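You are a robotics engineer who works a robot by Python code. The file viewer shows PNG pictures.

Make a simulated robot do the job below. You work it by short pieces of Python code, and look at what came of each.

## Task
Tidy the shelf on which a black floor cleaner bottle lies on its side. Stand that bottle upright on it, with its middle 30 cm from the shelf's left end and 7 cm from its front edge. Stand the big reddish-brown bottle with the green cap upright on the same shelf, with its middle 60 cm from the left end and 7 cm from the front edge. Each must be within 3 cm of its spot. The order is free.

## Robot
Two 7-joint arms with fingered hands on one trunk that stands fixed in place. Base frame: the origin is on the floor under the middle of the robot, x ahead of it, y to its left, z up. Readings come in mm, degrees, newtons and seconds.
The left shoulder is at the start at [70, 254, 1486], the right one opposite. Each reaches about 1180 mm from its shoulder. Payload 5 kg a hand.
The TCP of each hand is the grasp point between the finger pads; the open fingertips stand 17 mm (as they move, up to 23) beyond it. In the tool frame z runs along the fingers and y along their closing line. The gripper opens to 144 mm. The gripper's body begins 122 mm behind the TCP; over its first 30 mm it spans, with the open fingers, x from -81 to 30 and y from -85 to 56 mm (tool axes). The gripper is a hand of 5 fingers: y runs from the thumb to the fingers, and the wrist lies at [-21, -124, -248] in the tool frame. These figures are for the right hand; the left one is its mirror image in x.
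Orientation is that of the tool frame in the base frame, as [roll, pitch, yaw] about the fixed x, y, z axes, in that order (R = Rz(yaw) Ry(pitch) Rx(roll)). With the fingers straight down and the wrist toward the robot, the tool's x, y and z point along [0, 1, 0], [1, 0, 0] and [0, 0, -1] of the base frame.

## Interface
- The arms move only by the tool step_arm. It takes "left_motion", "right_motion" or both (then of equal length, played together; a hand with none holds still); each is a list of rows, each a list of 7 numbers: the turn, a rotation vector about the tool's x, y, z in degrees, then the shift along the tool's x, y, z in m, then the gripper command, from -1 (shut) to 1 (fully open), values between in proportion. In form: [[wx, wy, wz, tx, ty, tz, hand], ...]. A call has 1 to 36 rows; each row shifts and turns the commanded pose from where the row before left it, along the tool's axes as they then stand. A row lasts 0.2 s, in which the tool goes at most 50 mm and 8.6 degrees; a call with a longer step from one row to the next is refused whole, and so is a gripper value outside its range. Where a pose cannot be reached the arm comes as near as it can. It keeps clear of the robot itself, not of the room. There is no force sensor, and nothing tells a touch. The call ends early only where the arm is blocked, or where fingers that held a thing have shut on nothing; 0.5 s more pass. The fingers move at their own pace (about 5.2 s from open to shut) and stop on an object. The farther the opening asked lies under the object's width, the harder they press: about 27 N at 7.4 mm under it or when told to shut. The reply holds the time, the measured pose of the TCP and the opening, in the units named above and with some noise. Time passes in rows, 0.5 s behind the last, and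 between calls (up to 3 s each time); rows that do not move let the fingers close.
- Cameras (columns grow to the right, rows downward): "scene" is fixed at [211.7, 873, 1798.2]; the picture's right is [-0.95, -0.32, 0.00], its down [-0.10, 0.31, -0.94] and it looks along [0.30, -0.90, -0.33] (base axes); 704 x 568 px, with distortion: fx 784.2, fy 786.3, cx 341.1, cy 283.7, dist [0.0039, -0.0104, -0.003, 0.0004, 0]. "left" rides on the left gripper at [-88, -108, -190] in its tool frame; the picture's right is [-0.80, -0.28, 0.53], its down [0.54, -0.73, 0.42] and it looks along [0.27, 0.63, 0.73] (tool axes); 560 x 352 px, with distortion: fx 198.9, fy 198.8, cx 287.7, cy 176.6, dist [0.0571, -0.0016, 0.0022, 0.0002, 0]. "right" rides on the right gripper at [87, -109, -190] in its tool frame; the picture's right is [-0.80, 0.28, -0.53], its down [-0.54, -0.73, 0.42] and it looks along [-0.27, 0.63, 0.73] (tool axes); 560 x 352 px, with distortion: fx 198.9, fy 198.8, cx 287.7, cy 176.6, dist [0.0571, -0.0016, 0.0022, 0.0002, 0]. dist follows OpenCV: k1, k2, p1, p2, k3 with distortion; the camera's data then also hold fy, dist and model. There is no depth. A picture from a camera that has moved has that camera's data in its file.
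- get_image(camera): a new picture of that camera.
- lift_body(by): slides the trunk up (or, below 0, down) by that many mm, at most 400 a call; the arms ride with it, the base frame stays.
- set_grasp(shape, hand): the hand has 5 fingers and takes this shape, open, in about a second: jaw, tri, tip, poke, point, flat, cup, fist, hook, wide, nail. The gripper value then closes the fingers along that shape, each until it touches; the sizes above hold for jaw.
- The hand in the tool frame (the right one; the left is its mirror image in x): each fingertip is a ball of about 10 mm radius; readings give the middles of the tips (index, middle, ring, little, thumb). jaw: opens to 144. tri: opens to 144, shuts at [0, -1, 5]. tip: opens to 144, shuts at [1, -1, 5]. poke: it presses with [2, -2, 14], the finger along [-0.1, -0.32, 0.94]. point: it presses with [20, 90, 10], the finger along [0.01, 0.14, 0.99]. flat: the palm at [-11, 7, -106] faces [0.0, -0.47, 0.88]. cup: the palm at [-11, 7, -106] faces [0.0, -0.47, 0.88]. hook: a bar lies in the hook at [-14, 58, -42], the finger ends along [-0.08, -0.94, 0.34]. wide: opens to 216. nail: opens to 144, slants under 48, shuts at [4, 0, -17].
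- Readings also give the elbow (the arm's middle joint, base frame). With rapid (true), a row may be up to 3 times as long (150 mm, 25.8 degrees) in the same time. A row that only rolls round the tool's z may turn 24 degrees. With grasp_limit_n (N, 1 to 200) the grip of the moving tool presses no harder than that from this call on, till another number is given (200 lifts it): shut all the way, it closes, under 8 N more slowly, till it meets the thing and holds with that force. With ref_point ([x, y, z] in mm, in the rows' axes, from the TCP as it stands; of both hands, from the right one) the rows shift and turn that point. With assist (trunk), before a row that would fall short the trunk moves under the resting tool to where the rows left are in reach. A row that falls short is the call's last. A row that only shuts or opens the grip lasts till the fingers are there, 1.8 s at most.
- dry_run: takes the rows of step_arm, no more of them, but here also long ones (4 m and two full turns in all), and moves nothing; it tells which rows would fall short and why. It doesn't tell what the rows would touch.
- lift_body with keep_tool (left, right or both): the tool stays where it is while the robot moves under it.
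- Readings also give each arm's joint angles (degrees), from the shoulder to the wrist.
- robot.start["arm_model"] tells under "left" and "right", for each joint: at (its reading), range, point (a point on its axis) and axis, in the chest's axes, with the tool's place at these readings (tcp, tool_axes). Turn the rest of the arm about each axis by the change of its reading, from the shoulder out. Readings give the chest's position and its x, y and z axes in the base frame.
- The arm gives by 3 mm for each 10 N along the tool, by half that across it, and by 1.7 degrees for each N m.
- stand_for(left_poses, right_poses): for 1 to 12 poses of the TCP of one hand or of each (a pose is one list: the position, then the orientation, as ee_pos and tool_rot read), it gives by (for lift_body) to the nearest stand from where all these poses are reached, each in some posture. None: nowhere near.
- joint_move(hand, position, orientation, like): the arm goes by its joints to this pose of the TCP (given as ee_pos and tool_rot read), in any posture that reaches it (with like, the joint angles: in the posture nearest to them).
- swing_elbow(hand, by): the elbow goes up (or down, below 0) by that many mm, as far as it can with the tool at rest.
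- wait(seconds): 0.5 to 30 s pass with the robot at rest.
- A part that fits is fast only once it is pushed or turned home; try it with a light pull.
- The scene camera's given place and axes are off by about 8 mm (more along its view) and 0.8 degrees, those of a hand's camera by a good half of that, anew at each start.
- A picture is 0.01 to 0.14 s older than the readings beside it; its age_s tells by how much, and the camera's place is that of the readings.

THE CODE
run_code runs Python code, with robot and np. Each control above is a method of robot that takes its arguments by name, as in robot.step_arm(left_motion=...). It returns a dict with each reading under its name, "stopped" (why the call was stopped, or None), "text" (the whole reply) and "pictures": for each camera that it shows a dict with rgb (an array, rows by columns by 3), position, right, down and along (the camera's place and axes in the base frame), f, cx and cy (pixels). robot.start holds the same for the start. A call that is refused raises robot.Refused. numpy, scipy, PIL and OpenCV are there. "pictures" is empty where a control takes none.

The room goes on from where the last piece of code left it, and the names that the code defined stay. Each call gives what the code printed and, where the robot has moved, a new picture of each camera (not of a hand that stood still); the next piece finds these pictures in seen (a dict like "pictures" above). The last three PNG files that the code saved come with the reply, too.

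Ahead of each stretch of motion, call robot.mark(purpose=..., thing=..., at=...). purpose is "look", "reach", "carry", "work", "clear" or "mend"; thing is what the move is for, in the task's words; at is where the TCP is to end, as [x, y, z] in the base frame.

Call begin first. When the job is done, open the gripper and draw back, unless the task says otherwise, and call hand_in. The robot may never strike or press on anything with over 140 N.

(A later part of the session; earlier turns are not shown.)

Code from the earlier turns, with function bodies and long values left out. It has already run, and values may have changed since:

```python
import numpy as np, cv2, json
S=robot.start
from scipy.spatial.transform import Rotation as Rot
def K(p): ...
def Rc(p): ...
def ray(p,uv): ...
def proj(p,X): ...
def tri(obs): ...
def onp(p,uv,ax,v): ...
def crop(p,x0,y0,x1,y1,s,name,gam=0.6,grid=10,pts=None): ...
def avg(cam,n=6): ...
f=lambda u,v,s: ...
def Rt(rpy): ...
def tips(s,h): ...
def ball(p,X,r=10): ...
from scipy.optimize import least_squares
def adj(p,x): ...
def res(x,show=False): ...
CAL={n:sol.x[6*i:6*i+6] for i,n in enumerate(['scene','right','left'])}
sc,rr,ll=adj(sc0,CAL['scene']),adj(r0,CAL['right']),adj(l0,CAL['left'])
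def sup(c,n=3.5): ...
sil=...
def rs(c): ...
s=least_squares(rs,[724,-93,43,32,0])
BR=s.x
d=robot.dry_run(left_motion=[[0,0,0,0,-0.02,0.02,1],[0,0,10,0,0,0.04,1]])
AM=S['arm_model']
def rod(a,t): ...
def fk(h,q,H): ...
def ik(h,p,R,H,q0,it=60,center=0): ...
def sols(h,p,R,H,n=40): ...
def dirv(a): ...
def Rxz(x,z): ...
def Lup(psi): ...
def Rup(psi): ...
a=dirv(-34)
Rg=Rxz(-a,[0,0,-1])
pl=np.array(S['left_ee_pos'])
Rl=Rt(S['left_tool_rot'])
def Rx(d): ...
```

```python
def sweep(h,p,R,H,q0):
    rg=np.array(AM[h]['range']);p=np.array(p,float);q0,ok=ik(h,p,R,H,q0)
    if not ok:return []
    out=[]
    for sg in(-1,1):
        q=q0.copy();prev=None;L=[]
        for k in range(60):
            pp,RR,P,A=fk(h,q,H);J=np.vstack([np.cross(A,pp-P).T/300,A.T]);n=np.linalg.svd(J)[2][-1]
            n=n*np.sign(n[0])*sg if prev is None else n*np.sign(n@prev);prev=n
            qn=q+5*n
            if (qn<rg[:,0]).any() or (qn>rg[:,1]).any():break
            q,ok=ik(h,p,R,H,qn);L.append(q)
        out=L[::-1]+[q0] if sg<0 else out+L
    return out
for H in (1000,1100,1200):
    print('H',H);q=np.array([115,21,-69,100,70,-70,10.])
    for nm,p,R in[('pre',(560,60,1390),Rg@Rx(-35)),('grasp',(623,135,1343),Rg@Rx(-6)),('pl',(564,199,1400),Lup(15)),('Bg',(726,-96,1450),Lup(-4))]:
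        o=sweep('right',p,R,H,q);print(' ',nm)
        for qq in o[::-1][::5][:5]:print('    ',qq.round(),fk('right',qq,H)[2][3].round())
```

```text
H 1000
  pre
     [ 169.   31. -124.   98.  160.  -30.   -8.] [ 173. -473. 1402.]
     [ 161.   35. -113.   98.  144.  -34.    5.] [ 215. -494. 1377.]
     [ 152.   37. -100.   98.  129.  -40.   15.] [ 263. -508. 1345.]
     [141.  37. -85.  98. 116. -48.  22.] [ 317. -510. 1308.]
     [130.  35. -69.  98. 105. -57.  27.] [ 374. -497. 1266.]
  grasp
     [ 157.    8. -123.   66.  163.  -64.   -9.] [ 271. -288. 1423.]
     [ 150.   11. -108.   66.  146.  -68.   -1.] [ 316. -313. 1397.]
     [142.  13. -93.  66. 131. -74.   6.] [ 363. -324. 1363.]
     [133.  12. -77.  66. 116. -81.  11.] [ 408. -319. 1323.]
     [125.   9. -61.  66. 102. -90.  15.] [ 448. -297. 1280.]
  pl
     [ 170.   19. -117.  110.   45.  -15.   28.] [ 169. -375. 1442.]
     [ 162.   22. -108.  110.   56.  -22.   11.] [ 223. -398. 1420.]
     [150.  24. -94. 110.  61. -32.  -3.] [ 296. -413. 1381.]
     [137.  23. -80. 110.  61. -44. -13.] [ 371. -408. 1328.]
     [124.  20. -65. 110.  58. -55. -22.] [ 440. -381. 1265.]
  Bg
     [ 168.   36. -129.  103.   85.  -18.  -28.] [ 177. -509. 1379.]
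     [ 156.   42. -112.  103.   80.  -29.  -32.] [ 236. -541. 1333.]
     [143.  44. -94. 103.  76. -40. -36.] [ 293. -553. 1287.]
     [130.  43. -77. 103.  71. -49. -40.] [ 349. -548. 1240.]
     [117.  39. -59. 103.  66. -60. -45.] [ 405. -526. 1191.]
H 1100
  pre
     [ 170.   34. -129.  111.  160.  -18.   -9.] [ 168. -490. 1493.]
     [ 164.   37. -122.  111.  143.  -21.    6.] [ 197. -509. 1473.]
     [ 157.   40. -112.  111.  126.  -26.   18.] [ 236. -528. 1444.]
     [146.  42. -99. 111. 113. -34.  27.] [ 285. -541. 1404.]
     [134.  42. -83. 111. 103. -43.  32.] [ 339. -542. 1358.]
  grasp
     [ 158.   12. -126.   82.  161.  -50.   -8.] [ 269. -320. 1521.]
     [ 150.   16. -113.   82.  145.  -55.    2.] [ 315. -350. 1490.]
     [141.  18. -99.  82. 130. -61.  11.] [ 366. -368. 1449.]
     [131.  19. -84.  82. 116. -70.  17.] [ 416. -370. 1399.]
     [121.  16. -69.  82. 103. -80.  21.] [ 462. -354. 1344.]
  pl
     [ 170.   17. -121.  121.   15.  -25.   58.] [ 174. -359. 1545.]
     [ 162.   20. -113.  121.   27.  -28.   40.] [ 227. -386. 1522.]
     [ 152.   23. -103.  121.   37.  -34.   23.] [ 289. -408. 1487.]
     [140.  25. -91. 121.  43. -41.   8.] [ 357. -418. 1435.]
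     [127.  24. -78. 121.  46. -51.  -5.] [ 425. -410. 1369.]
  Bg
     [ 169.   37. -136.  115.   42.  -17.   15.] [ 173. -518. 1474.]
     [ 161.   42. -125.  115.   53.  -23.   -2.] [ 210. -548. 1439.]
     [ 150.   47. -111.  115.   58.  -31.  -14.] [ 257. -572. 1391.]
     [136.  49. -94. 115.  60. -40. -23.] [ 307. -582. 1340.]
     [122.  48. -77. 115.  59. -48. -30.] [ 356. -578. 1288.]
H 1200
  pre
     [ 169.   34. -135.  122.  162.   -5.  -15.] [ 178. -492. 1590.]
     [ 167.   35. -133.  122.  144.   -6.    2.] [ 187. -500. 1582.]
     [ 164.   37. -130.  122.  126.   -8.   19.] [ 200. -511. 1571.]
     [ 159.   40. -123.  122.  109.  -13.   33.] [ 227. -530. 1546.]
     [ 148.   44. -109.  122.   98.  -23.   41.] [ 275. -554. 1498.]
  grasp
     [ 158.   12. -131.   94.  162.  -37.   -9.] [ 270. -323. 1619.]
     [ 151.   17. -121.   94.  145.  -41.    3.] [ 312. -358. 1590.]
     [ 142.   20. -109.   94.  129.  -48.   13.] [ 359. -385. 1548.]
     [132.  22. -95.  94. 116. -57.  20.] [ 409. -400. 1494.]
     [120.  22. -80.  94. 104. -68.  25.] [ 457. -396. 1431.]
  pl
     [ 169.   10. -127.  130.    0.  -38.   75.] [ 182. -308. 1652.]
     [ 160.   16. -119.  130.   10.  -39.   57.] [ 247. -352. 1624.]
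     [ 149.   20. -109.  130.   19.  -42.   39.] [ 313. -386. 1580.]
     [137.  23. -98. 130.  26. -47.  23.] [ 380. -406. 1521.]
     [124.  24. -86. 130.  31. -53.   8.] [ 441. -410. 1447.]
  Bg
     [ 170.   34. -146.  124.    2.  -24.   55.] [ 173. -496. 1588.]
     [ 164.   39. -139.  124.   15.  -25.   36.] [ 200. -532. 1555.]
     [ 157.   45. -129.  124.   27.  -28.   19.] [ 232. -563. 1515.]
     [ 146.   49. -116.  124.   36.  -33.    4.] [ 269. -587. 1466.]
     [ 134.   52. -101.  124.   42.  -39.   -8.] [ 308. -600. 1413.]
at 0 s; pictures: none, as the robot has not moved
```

```python
from scipy.interpolate import PchipInterpolator
from scipy.spatial.transform import RotationSpline
st=S
def pose(h,s=None):
    s=s or st;return np.array(s[h+'_ee_pos'],float),Rt(s[h+'_tool_rot'])
def G(w):return float(np.clip(2*w/144-1,-1,1))
def path(wps,n=None,v=32,w=6):
    # wps: list of (p,R,g); smooth path, eased ends
    P=np.array([x[0] for x in wps],float);Rs=Rot.from_matrix([x[1] for x in wps]);g=[x[2] for x in wps]
    d=np.maximum(np.linalg.norm(np.diff(P,axis=0),axis=1)/v,np.degrees((Rs[:-1].inv()*Rs[1:]).magnitude())/w)
    t=np.r_[0,np.cumsum(np.maximum(d,.3))];n=n or int(np.ceil(t[-1]))+2
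    sp=np.minimum(1,np.minimum(np.arange(n)+1,n-np.arange(n))/2.5);u=np.r_[0,np.cumsum(sp)];u*=t[-1]/u[-1]
    Q=Rs.as_quat()
    for i in range(1,len(Q)):
        if Q[i]@Q[i-1]<0:Q[i]*=-1
    return list(zip(PchipInterpolator(t,P)(u),Rot.from_quat(PchipInterpolator(t,Q)(u)).as_matrix(),np.interp(u,t,g)))
def rows(pa):
    return [[*map(float,np.degrees(Rot.from_matrix(R0.T@R1).as_rotvec())),*map(float,R0.T@(p1-p0)/1000),float(g)] for (p0,R0,_),(p1,R1,g) in zip(pa[:-1],pa[1:])]
def Rz(d):return Rot.from_euler('z',d,degrees=True).as_matrix()
def rep(r):
    global st
    st=r;print(r['text'])
pr,Rr=pose('right');pl,Rl=pose('left')
PR=path([(pr,Rr,1),(pr+[-18,3,0],Rr,.9),((350,-115,1650),Rz(25)@Rr,G(102))],n=8)
PL=path([(pl,Rl,1),((365,285,1625),Rl,1)],n=8)
print(robot.dry_run(left_motion=rows(PL),right_motion=rows(PR))['text']);print(np.round(rows(PR),3))
q=np.array(AM['left']['at']);q2=np.array(AM['right']['at'])
for H in range(1486,1080,-50):
    q,ok=ik('left',PL[-1][0],Rl,H,q,it=120);q2,ok2=ik('right',PR[-1][0],PR[-1][1],H,q2,it=120);print(H,ok,q.round(),fk('left',q,H)[2][3].round(),ok2,q2.round(),fk('right',q2,H)[2][3].round())
```

```text
every row is in reach
left fingertips at the last pose, as now bent (base frame): [[444.0, 276.0, 1621.0], [445.0, 301.0, 1620.0], [446.0, 324.0, 1626.0], [443.0, 346.0, 1652.0], [280.0, 285.0, 1623.0]]
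right fingertips at the last pose, as now bent (base frame): [[417.0, -73.0, 1646.0], [428.0, -95.0, 1645.0], [439.0, -116.0, 1651.0], [445.0, -137.0, 1677.0], [272.0, -150.0, 1648.0]]
[[ 0.     0.     0.     0.001 -0.011  0.     0.948]
 [-0.    -0.    -0.16   0.003 -0.01   0.     0.863]
 [ 0.    -0.003 -1.585  0.005 -0.007  0.     0.777]
 [-0.    -0.006 -3.21   0.005 -0.005  0.001  0.691]
 [ 0.    -0.008 -4.748  0.006 -0.003  0.001  0.606]
 [-0.    -0.011 -6.183  0.006 -0.001  0.002  0.52 ]
 [ 0.    -0.01  -5.887  0.005  0.001  0.001  0.451]
 [-0.    -0.006 -3.225  0.003  0.001  0.001  0.417]]
1486 True [ 15. 118.  45. 133. 123. -87.  58.] [  35.  657. 1722.] True [ 123.   43.  -50.  129.  116. -106.   72.] [ 365. -553. 1700.]
1436 True [ 15. 121.  47. 126. 126. -89.  54.] [  29.  641. 1696.] True [ 126.   41.  -50.  122.  117. -109.   70.] [ 361. -539. 1673.]
1386 True [ 14. 125.  49. 119. 128. -91.  51.] [  25.  623. 1670.] True [ 129.   38.  -50.  115.  117. -112.   67.] [ 357. -522. 1647.]
1336 True [ 13. 128.  50. 111. 130. -94.  47.] [  23.  603. 1644.] True [ 133.   36.  -50.  107.  117. -115.   64.] [ 349. -504. 1622.]
1286 True [ 12. 132.  51. 103. 132. -97.  44.] [  24.  581. 1617.] True [ 139.   35.  -55.   99.  118. -115.   58.] [ 320. -495. 1604.]
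1236 True [  11.  136.   53.   95.  133. -100.   40.] [  27.  556. 1590.] True [ 146.   33.  -61.   90.  119. -115.   52.] [ 288. -483. 1585.]
1186 True [   9.  141.   54.   85.  133. -103.   36.] [  34.  528. 1563.] True [ 153.   31.  -68.   79.  121. -115.   46.] [ 252. -464. 1565.]
1136 True [   7.  146.   54.   75.  134. -107.   31.] [  44.  495. 1536.] True [ 160.   27.  -77.   68.  124. -115.   38.] [ 212. -435. 1545.]
1086 False [  -0.  147.   66.   62.  127. -115.   30.] [  90.  482. 1495.] True [ 168.   21.  -91.   54.  130. -115.   27.] [ 165. -390. 1525.]
at 0 s; pictures: scene
```

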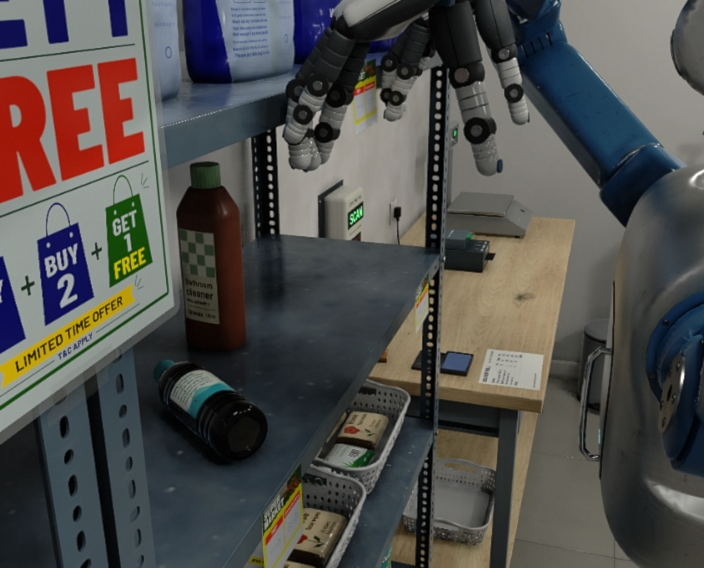

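```python
PR=path([(pr,Rr,.95),(pr+[-18,3,0],Rr,.85),((350,-115,1635),Rz(25)@Rr@Rx(-5),G(102))],n=8)
PL=path([(pl,Rl,1),((365,300,1620),Rl,1)],n=8)
robot.mark(purpose='reach',thing='black floor cleaner bottle',at=[350,-115,1635])
rep(robot.step_arm(left_motion=rows(PL),right_motion=rows(PR)))
q=np.array(AM['right']['at'])
for p,R,g in PR:q,ok=ik('right',p,R,1486,q)
print(q.round(),fk('right',q,1486)[2][3].round())
```

```text
clock: 2.9
left_ee_pos: [363.8, 299.4, 1620.5]
left_tool_rot: [-179.9, 0.1, 90.0]
left_gripper_width: 143.8
left_shape: jaw
left_fingertips: [[-9.1, 80.8, 5.3], [16.0, 81.3, 6.0], [39.1, 84.1, 0.4], [61.5, 79.8, -26.8], [0.3, -83.5, 2.8]]
left_joint angles: [16.4, 115.2, 44.5, 133.3, 121.7, -88.5, 57.0]
left_elbow: [30.7, 667.3, 1708.9]
right_ee_pos: [348.1, -115.6, 1634.7]
right_tool_rot: [175.0, 0.0, 115.1]
right_gripper_width: 100.1
right_shape: jaw
right_fingertips: [[7.9, 61.5, 5.7], [-15.6, 60.1, 6.0], [-38.9, 61.2, 0.2], [-59.3, 59.2, -16.7], [-0.4, -62.2, 3.9]]
right_joint angles: [131.8, 50.2, -59.6, 133.9, 115.1, -95.0, 69.9]
right_elbow: [299.1, -594.5, 1715.4]
left joints allow a turn about the tool's z of: [150.0, -100.0]
right joints allow a turn about the tool's z of: [120.0, -160.0]
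trunk travel left (down, up): [-584.0, 356.0]
chest position: [3.7, 1.5, 1485.3]
chest axes: [[1.0, 0.0, -0.0025], [0.0, 1.0, -0.0006], [0.0025, 0.0006, 1.0]]
[ 122.   45.  -49.  134.  113. -103.   74.] [ 357. -567. 1690.]
at 3 s; pictures: scene, right, left
```

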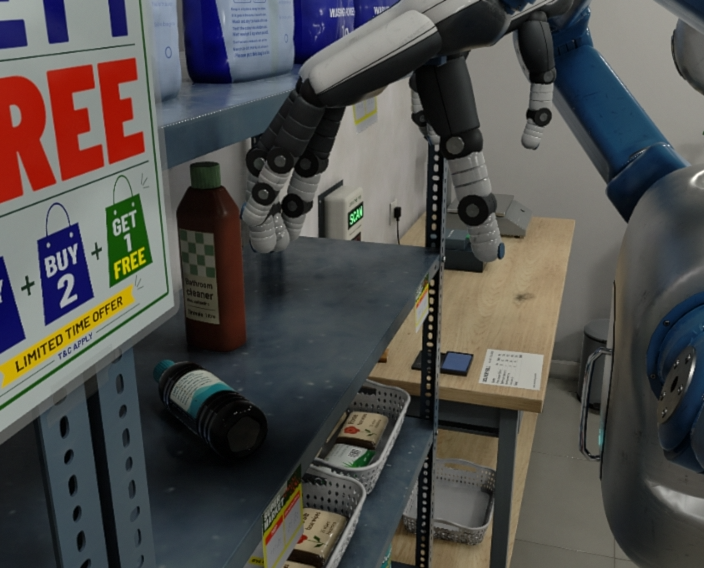

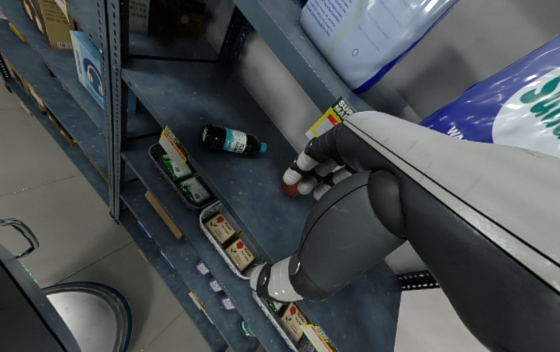

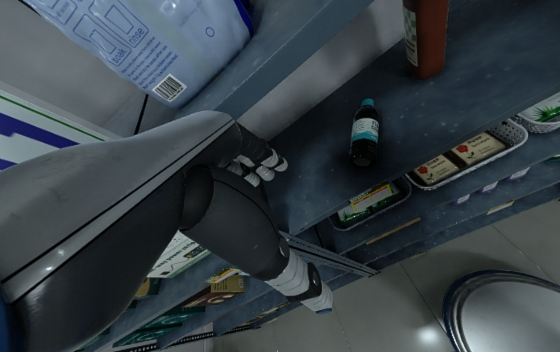

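```python
def cal(n,p=None):return adj(p if p is not None else seen[n],CAL[n])
def line(a,b,n=40):return np.linspace(np.array(a,float),np.array(b,float),n)
def circ(c,ax,r,n=30):
    ax=np.array(ax,float);u=np.cross(ax,[.3,.5,.8]);u/=np.linalg.norm(u);v=np.cross(ax,u);t=np.linspace(0,2*np.pi,n)[:,None];return np.array(c)+r*(np.cos(t)*u+np.sin(t)*v)
B0=np.array([550.6,184.6,1343.5])
SH=np.vstack([line((494,499,1310),(494,-662,1310),100),line((494,499,1310),(894,499,1310)),line((894,499,1310),(894,-662,1310),60)])
BB=np.vstack([circ(B0+a*s,a,r) for s,r in[(5,33),(70,33),(140,33),(203,15)]])
r1,l1=cal('right',avg('right',4)),cal('left',avg('left',4))
crop(r1,80,20,320,220,6,'a.png',pts=proj(r1,np.vstack([SH,BB])));crop(l1,270,0,480,260,5,'b.png',pts=proj(l1,np.vstack([SH,BB,np.c_[sup(BR),np.full(120,1312)]])))
```

```text
at 3 s; pictures: a.png, b.png
```

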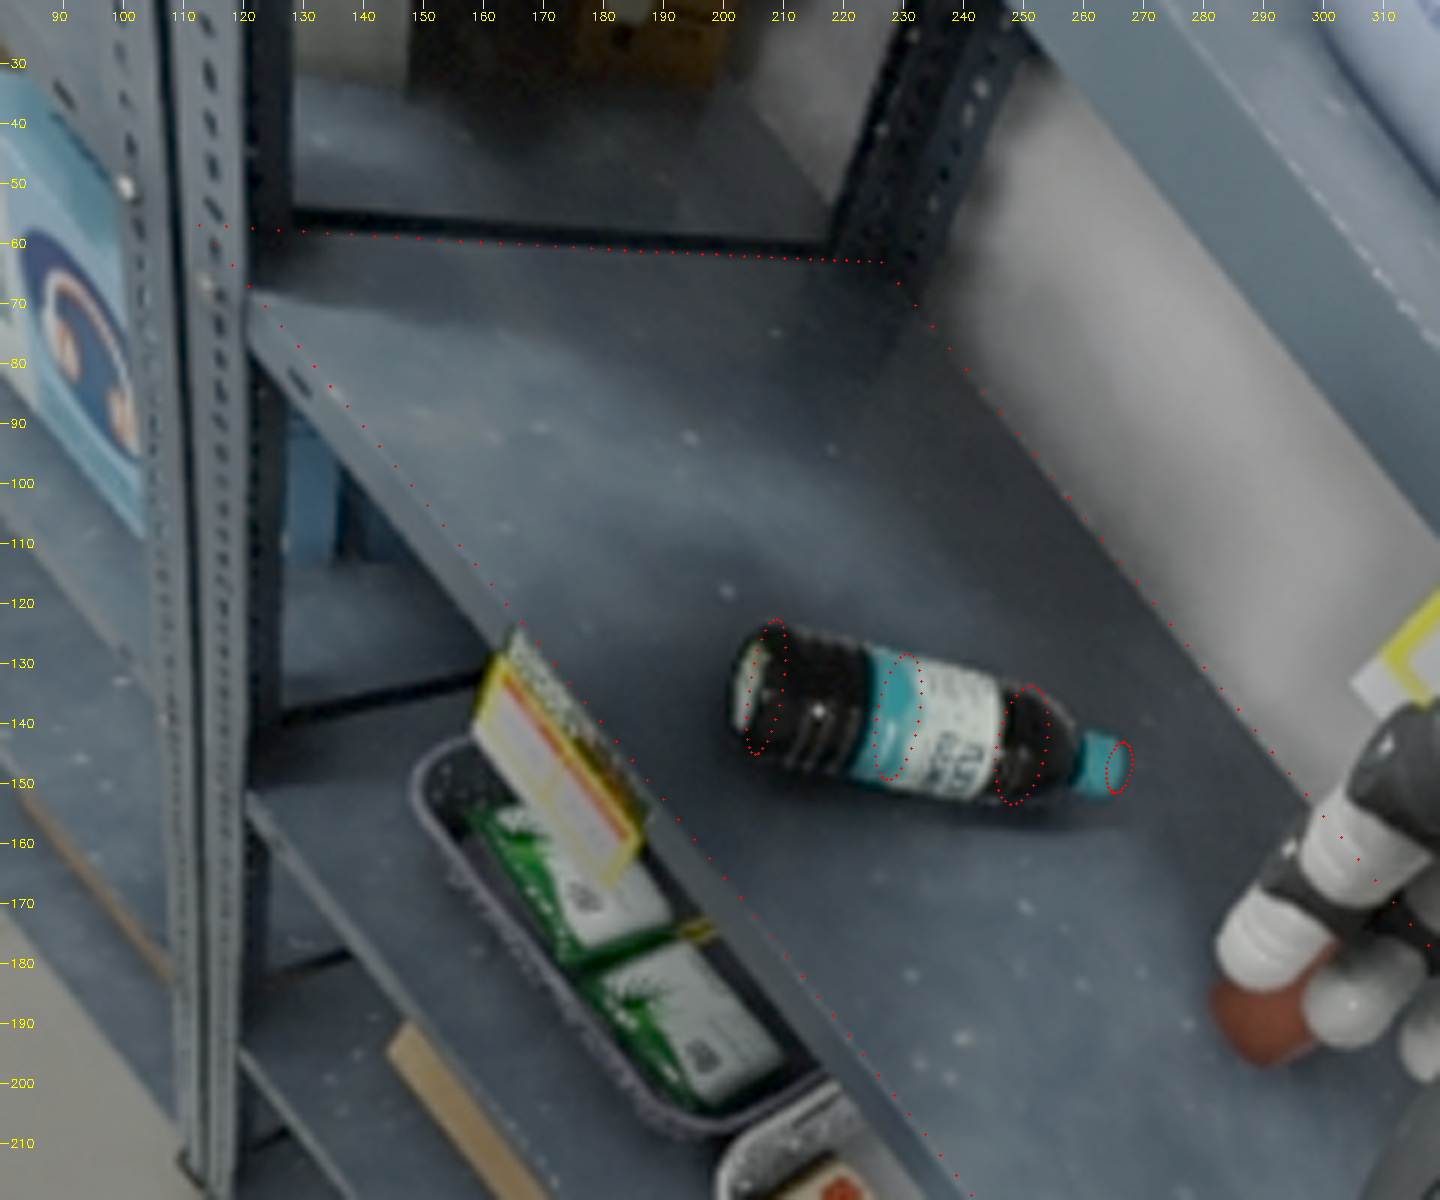

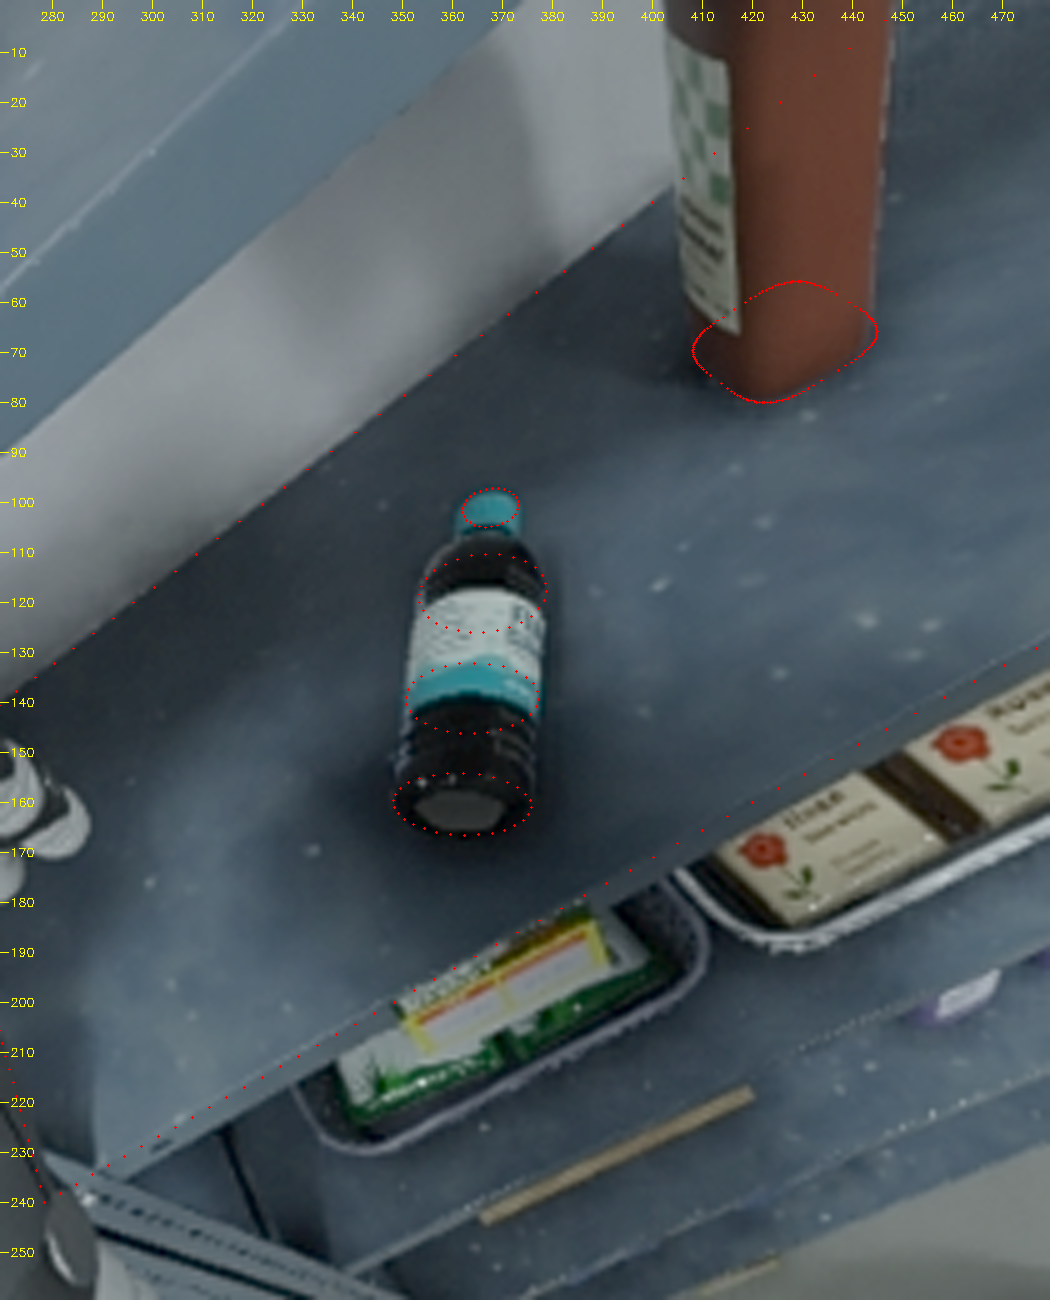

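```python
robot.mark(purpose='reach',thing='black floor cleaner bottle',at=[348,-116,1635])
rep(robot.lift_body(by=-365,keep_tool='both'))
```

```text
clock: 8.9
left_ee_pos: [364.1, 300.4, 1620.1]
left_tool_rot: [-179.9, 0.1, 90.0]
left_gripper_width: 143.8
left_shape: jaw
left_fingertips: [[-9.1, 80.8, 5.3], [16.0, 81.3, 6.0], [39.1, 84.1, 0.4], [61.5, 79.8, -26.8], [0.3, -83.5, 2.8]]
left_joint angles: [6.9, 145.4, 54.3, 72.4, 133.0, -108.5, 29.4]
left_elbow: [41.6, 496.1, 1523.2]
right_ee_pos: [347.8, -115.3, 1635.0]
right_tool_rot: [175.1, 0.0, 115.1]
right_gripper_width: 100.1
right_shape: jaw
right_fingertips: [[7.9, 61.5, 5.7], [-15.6, 60.1, 6.0], [-38.9, 61.2, 0.2], [-59.3, 59.2, -16.7], [-0.4, -62.2, 3.9]]
right_joint angles: [156.1, 28.3, -67.6, 72.7, 116.7, -115.2, 41.5]
right_elbow: [230.0, -448.7, 1520.7]
trunk travel left (down, up): [-219.0, 721.0]
chest position: [3.1, 1.3, 1121.6]
chest axes: [[1.0, 0.0, -0.0023], [0.0, 1.0, -0.0005], [0.0023, 0.0005, 1.0]]
at 9 s; pictures: scene
```

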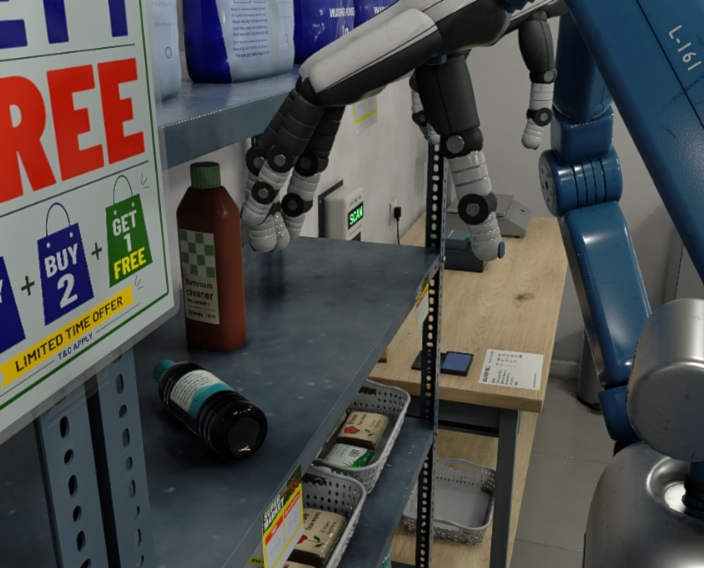

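```python
def hand_sph(w):
    L=[]
    for x,dz in((9,0),(-16,0),(-39,-5),(-61,-20)):L+=[(x,w/2+10,6+dz,10),(x,w/2+18,-20+dz,11),(x,w/2+25,-55,12),(x,50,-110,20)]
    for x in(5,-25,-55):L+=[(x,0,-145,28),(x,-50,-190,28)]
    L+=[(-21,-91,-204,40),(-21,-124,-248,55),(0,-w/2-11,4,10),(0,-w/2-8,-30,13),(10,-55,-75,18),(10,-45,-120,25),(87,-109,-190,35)]
    return np.array(L,float)
def dbox(X,lo,hi):
    d=np.maximum(np.array(lo)-X,X-np.array(hi));return np.linalg.norm(np.maximum(d,0),axis=1)+np.minimum(d.max(1),0)
def dseg(X,p,q):
    p=np.array(p,float);q=np.array(q,float);t=np.clip((X-p)@(q-p)/((q-p)@(q-p)),0,1);return np.linalg.norm(X-p-t[:,None]*(q-p),axis=1)
OB={'shelf':lambda X:dbox(X,(490,-662,1235),(894,499,1310)),'upper':lambda X:dbox(X,(492,-662,1680),(894,499,2000)),'tag':lambda X:dbox(X,(486,-148,1638),(496,-34,1720)),
'black':lambda X:dseg(X,B0+a*10,B0+a*170)-33,'brown':lambda X:dbox(X,(684,-129,1310),(768,-62,1580))}
def check(pa,held=None,every=1):
    q=np.array(st['right_joint angles']);H=st['chest position'][2];pl,Rl=pose('left');Ls=hand_sph(144);LX=pl+(Ls[:,:3]*[-1,1,1])@Rl.T
    for i,(p,R,g) in enumerate(pa):
        q,ok=ik('right',p,R,H,q);P=fk('right',q,H)[2];s=hand_sph(max(60,(g+1)*72))
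        X=np.vstack([p+s[:,:3]@R.T,np.linspace(P[3],P[5],10)]);r=np.r_[s[:,3],np.linspace(65,50,10)]
        o={k:int((f_(X)-r).min()) for k,f_ in OB.items()};o['lefthand']=int((np.linalg.norm(X[:,None]-LX,axis=2)-r[:,None]-Ls[:,3]).min())
        if held is not None:
            Y=p+held@R.T;o['held']=[int(OB[k](Y).min()) for k in('shelf','tag','brown')]
        if i%every==0 or i==len(pa)-1:print(i,ok,p.round(),q.round(),P[3].round(),o)
pg=B0+a*86;pg[2]=1342;RG=Rg@Rx(-6);print(pg)
yv=Rg[:,1];ppre=pg-yv*75+[0,0,52]
pr,Rr=pose('right');g0=G(102)
PA=path([(pr,Rr,g0),((425,-55,1455),Rz(-8)@Rg@Rx(-25),g0),(ppre,Rg@Rx(-30),g0)])
check(PA)
PB=path([(ppre,Rg@Rx(-30),g0),(pg-yv*8+[0,0,32],Rg@Rx(-18),g0),(pg,RG,G(94))],v=20,w=5);check(PB)
print(robot.dry_run(right_motion=rows(PA)+rows(PB))['text'])
```

```text
[ 621.89723124  136.5094103  1342.        ]
0 True [ 348. -115. 1635.] [ 156.   28.  -68.   72.  117. -115.   41.] [ 233. -446. 1518.] {'shelf': 265, 'upper': 42, 'tag': 36, 'black': 378, 'brown': 257, 'lefthand': 238}
1 True [ 350. -113. 1621.] [ 155.   30.  -67.   77.  117. -112.   42.] [ 240. -462. 1507.] {'shelf': 253, 'upper': 40, 'tag': 34, 'black': 366, 'brown': 250, 'lefthand': 245}
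2 True [ 357. -109. 1593.] [ 152.   34.  -65.   85.  118. -106.   43.] [ 252. -491. 1485.] {'shelf': 230, 'upper': 39, 'tag': 29, 'black': 344, 'brown': 239, 'lefthand': 259}
3 True [ 366. -102. 1560.] [ 148.   38.  -64.   93.  117. -100.   43.] [ 265. -520. 1457.] {'shelf': 203, 'upper': 51, 'tag': 23, 'black': 316, 'brown': 225, 'lefthand': 278}
4 True [ 378.  -93. 1529.] [144.  42. -62. 100. 116. -93.  43.] [ 277. -542. 1430.] {'shelf': 179, 'upper': 51, 'tag': 31, 'black': 289, 'brown': 213, 'lefthand': 298}
5 True [ 390.  -83. 1502.] [140.  44. -61. 106. 114. -87.  42.] [ 287. -559. 1406.] {'shelf': 159, 'upper': 58, 'tag': 30, 'black': 263, 'brown': 201, 'lefthand': 311}
6 True [ 404.  -72. 1479.] [137.  46. -60. 110. 113. -82.  41.] [ 298. -570. 1386.] {'shelf': 141, 'upper': 70, 'tag': 32, 'black': 238, 'brown': 190, 'lefthand': 305}
7 True [ 419.  -60. 1461.] [134.  47. -60. 113. 111. -77.  40.] [ 308. -575. 1370.] {'shelf': 127, 'upper': 82, 'tag': 40, 'black': 214, 'brown': 176, 'lefthand': 297}
8 True [ 435.  -47. 1447.] [131.  47. -61. 114. 109. -74.  39.] [ 318. -576. 1360.] {'shelf': 113, 'upper': 89, 'tag': 50, 'black': 191, 'brown': 161, 'lefthand': 288}
9 True [ 453.  -32. 1434.] [129.  47. -61. 115. 107. -70.  38.] [ 331. -573. 1350.] {'shelf': 99, 'upper': 94, 'tag': 53, 'black': 166, 'brown': 145, 'lefthand': 279}
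10 True [ 473.  -15. 1422.] [127.  46. -62. 115. 105. -67.  37.] [ 345. -567. 1342.] {'shelf': 83, 'upper': 98, 'tag': 59, 'black': 139, 'brown': 131, 'lefthand': 270}
11 True [ 496.    4. 1411.] [124.  44. -63. 115. 103. -64.  36.] [ 360. -557. 1336.] {'shelf': 62, 'upper': 102, 'tag': 60, 'black': 111, 'brown': 118, 'lefthand': 262}
12 True [ 521.   24. 1403.] [122.  42. -65. 113. 100. -62.  35.] [ 377. -544. 1331.] {'shelf': 48, 'upper': 94, 'tag': 62, 'black': 82, 'brown': 106, 'lefthand': 255}
13 True [ 547.   46. 1397.] [121.  40. -66. 111.  98. -60.  33.] [ 394. -527. 1329.] {'shelf': 32, 'upper': 87, 'tag': 47, 'black': 56, 'brown': 93, 'lefthand': 249}
14 True [ 569.   65. 1394.] [120.  37. -67. 108.  97. -58.  32.] [ 408. -510. 1329.] {'shelf': 19, 'upper': 82, 'tag': 40, 'black': 40, 'brown': 88, 'lefthand': 244}
15 True [ 580.   74. 1394.] [120.  36. -68. 107.  96. -58.  32.] [ 414. -501. 1330.] {'shelf': 13, 'upper': 80, 'tag': 37, 'black': 35, 'brown': 80, 'lefthand': 241}
0 True [ 580.   74. 1394.] [119.  36. -67. 107.  96. -58.  32.] [ 417. -500. 1327.] {'shelf': 10, 'upper': 80, 'tag': 37, 'black': 35, 'brown': 80, 'lefthand': 241}
1 True [ 586.   83. 1393.] [119.  34. -67. 105.  96. -59.  31.] [ 421. -489. 1331.] {'shelf': 6, 'upper': 76, 'tag': 33, 'black': 31, 'brown': 79, 'lefthand': 236}
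2 True [ 596.   99. 1391.] [120.  31. -68. 102.  97. -60.  30.] [ 430. -468. 1339.] {'shelf': 1, 'upper': 69, 'tag': 27, 'black': 27, 'brown': 81, 'lefthand': 228}
3 True [ 607.  115. 1385.] [120.  28. -69.  98.  98. -63.  28.] [ 439. -444. 1347.] {'shelf': -1, 'upper': 62, 'tag': 21, 'black': 25, 'brown': 81, 'lefthand': 223}
4 True [ 615.  126. 1378.] [121.  25. -70.  95.  99. -65.  26.] [ 445. -423. 1355.] {'shelf': -1, 'upper': 56, 'tag': 18, 'black': 25, 'brown': 79, 'lefthand': 223}
5 True [ 619.  132. 1371.] [121.  23. -71.  92. 101. -68.  25.] [ 448. -406. 1361.] {'shelf': 0, 'upper': 51, 'tag': 18, 'black': 21, 'brown': 81, 'lefthand': 214}
6 True [ 621.  135. 1359.] [122.  21. -72.  89. 103. -71.  23.] [ 451. -389. 1366.] {'shelf': 2, 'upper': 49, 'tag': 23, 'black': 16, 'brown': 86, 'lefthand': 202}
7 True [ 622.  136. 1348.] [122.  19. -73.  86. 105. -74.  22.] [ 454. -374. 1369.] {'shelf': 4, 'upper': 48, 'tag': 32, 'black': 15, 'brown': 89, 'lefthand': 193}
8 True [ 622.  137. 1342.] [122.  18. -74.  85. 105. -76.  21.] [ 455. -368. 1370.] {'shelf': 4, 'upper': 49, 'tag': 38, 'black': 13, 'brown': 87, 'lefthand': 189}
every row is in reach
right fingertips at the last pose, as now bent (base frame): [[650.0, 191.0, 1343.0], [669.0, 178.0, 1343.0], [689.0, 165.0, 1349.0], [703.0, 150.0, 1366.0], [588.0, 85.0, 1332.0]]
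at 9 s; pictures: scene
```

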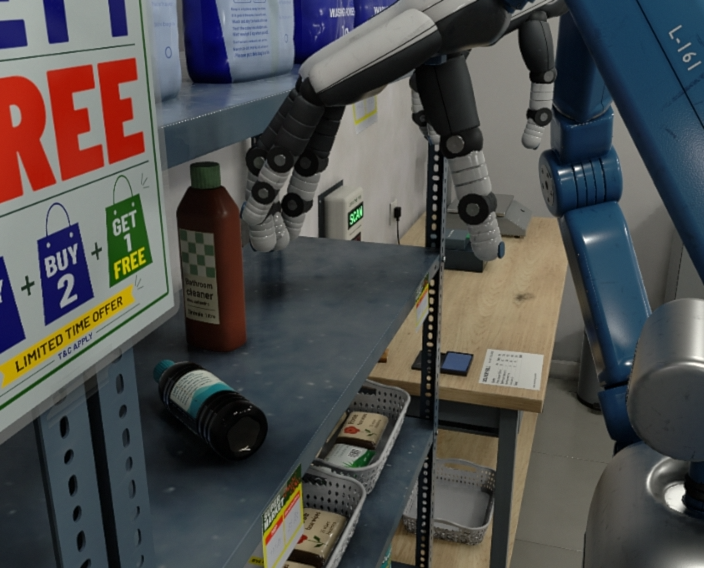

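```python
p1=np.array([535,35,1398.])
PA=path([(pr,Rr,g0),((400,-68,1462),Rz(-10)@Rg@Rx(-25),g0),(p1,Rg@Rx(-30),g0)])
check(PA,every=2)
robot.mark(purpose='reach',thing='black floor cleaner bottle',at=p1.tolist())
rep(robot.step_arm(right_motion=rows(PA)))
```

```text
0 True [ 348. -115. 1635.] [ 156.   28.  -68.   72.  117. -115.   41.] [ 233. -446. 1518.] {'shelf': 265, 'upper': 42, 'tag': 36, 'black': 378, 'brown': 257, 'lefthand': 238}
2 True [ 352. -111. 1593.] [ 152.   34.  -65.   85.  118. -107.   43.] [ 248. -492. 1485.] {'shelf': 233, 'upper': 44, 'tag': 35, 'black': 348, 'brown': 244, 'lefthand': 261}
4 True [ 366.  -97. 1530.] [145.  42. -62. 101. 116. -94.  44.] [ 269. -546. 1432.] {'shelf': 187, 'upper': 62, 'tag': 38, 'black': 298, 'brown': 225, 'lefthand': 301}
6 True [ 387.  -79. 1481.] [139.  47. -60. 111. 113. -83.  43.] [ 286. -576. 1389.] {'shelf': 153, 'upper': 78, 'tag': 45, 'black': 252, 'brown': 207, 'lefthand': 314}
8 True [ 413.  -57. 1448.] [133.  49. -60. 116. 110. -75.  41.] [ 304. -585. 1361.] {'shelf': 127, 'upper': 96, 'tag': 55, 'black': 210, 'brown': 183, 'lefthand': 299}
10 True [ 451.  -27. 1422.] [128.  48. -61. 118. 106. -68.  39.] [ 331. -580. 1341.] {'shelf': 96, 'upper': 108, 'tag': 67, 'black': 158, 'brown': 149, 'lefthand': 280}
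12 True [ 501.   10. 1403.] [123.  44. -64. 116. 102. -62.  35.] [ 364. -559. 1328.] {'shelf': 51, 'upper': 107, 'tag': 68, 'black': 100, 'brown': 118, 'lefthand': 261}
14 True [ 535.   35. 1398.] [121.  41. -65. 112.  99. -60.  33.] [ 386. -538. 1326.] {'shelf': 39, 'upper': 91, 'tag': 54, 'black': 67, 'brown': 97, 'lefthand': 253}
clock: 12.3
left_ee_pos: [363.3, 300.5, 1620.2]
left_tool_rot: [-179.9, 0.1, 90.0]
left_gripper_width: 143.8
left_shape: jaw
left_fingertips: [[-9.1, 80.8, 5.3], [16.0, 81.3, 6.0], [39.1, 84.1, 0.4], [61.5, 79.8, -26.8], [0.3, -83.5, 2.8]]
left_joint angles: [7.0, 145.6, 54.3, 72.0, 133.1, -108.7, 29.3]
left_elbow: [40.4, 494.1, 1521.4]
right_ee_pos: [536.4, 35.4, 1397.2]
right_tool_rot: [150.2, 0.0, 145.9]
right_gripper_width: 100.1
right_shape: jaw
right_fingertips: [[7.9, 61.5, 5.7], [-15.6, 60.1, 6.0], [-38.9, 61.2, 0.2], [-59.3, 59.2, -16.7], [-0.4, -62.2, 3.9]]
right_joint angles: [120.2, 40.7, -63.8, 112.0, 98.9, -60.9, 33.0]
right_elbow: [388.0, -533.0, 1325.1]
right joints allow a turn about the tool's z of: [180.0, -180.0]
trunk travel left (down, up): [-219.0, 721.0]
chest position: [2.6, 0.8, 1121.0]
chest axes: [[1.0, 0.0, -0.0031], [0.0, 1.0, -0.0003], [0.0031, 0.0003, 1.0]]
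at 12 s; pictures: scene, right
```

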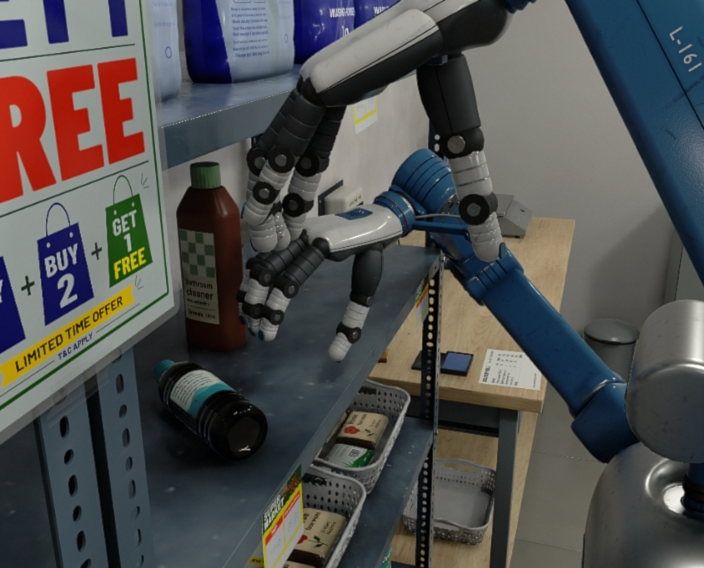

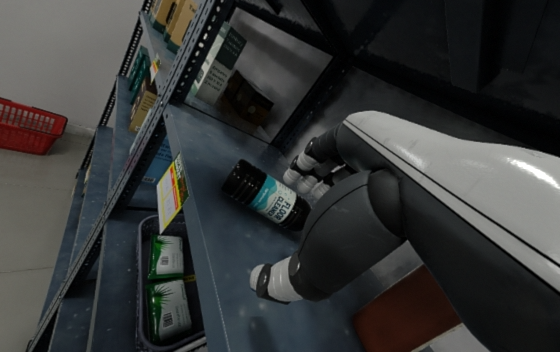

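```python
s2=cal('scene',avg('scene',4));q=np.array(st['right_joint angles']);H=1121;P=fk('right',q,H)[2];pr,Rr=pose('right')
crop(s2,230,120,640,400,3,'a.png',grid=20,pts=np.vstack([ball(s2,P[3],65),ball(s2,P[5],55),ball(s2,pr+Rr@[87,-109,-190],35),ball(s2,P[6],40)]))
r2=cal('right',avg('right',4));crop(r2,150,90,350,300,5,'b.png',pts=proj(r2,np.vstack([SH[:40],BB])))
for qq in sweep('right',pr,Rr,H,q)[::-1][:22:2]:print(qq.round(),fk('right',qq,H)[2][3].round())
```

```text
[ 169.   37. -126.  112.  150.  -26.   -0.] [ 168. -513. 1499.]
[ 166.   39. -122.  112.  144.  -28.    5.] [ 183. -523. 1489.]
[ 163.   40. -118.  112.  137.  -30.   10.] [ 200. -531. 1477.]
[ 159.   41. -113.  112.  132.  -32.   15.] [ 218. -539. 1463.]
[ 155.   43. -108.  112.  126.  -35.   19.] [ 238. -546. 1449.]
[ 151.   43. -102.  112.  121.  -38.   22.] [ 259. -551. 1433.]
[146.  44. -96. 112. 117. -41.  25.] [ 280. -554. 1416.]
[141.  44. -90. 112. 112. -45.  27.] [ 302. -555. 1399.]
[135.  44. -83. 112. 109. -48.  29.] [ 324. -554. 1381.]
[130.  43. -77. 112. 105. -52.  31.] [ 346. -550. 1362.]
[125.  42. -70. 112. 102. -57.  32.] [ 369. -544. 1342.]
at 12 s; pictures: a.png, b.png
```

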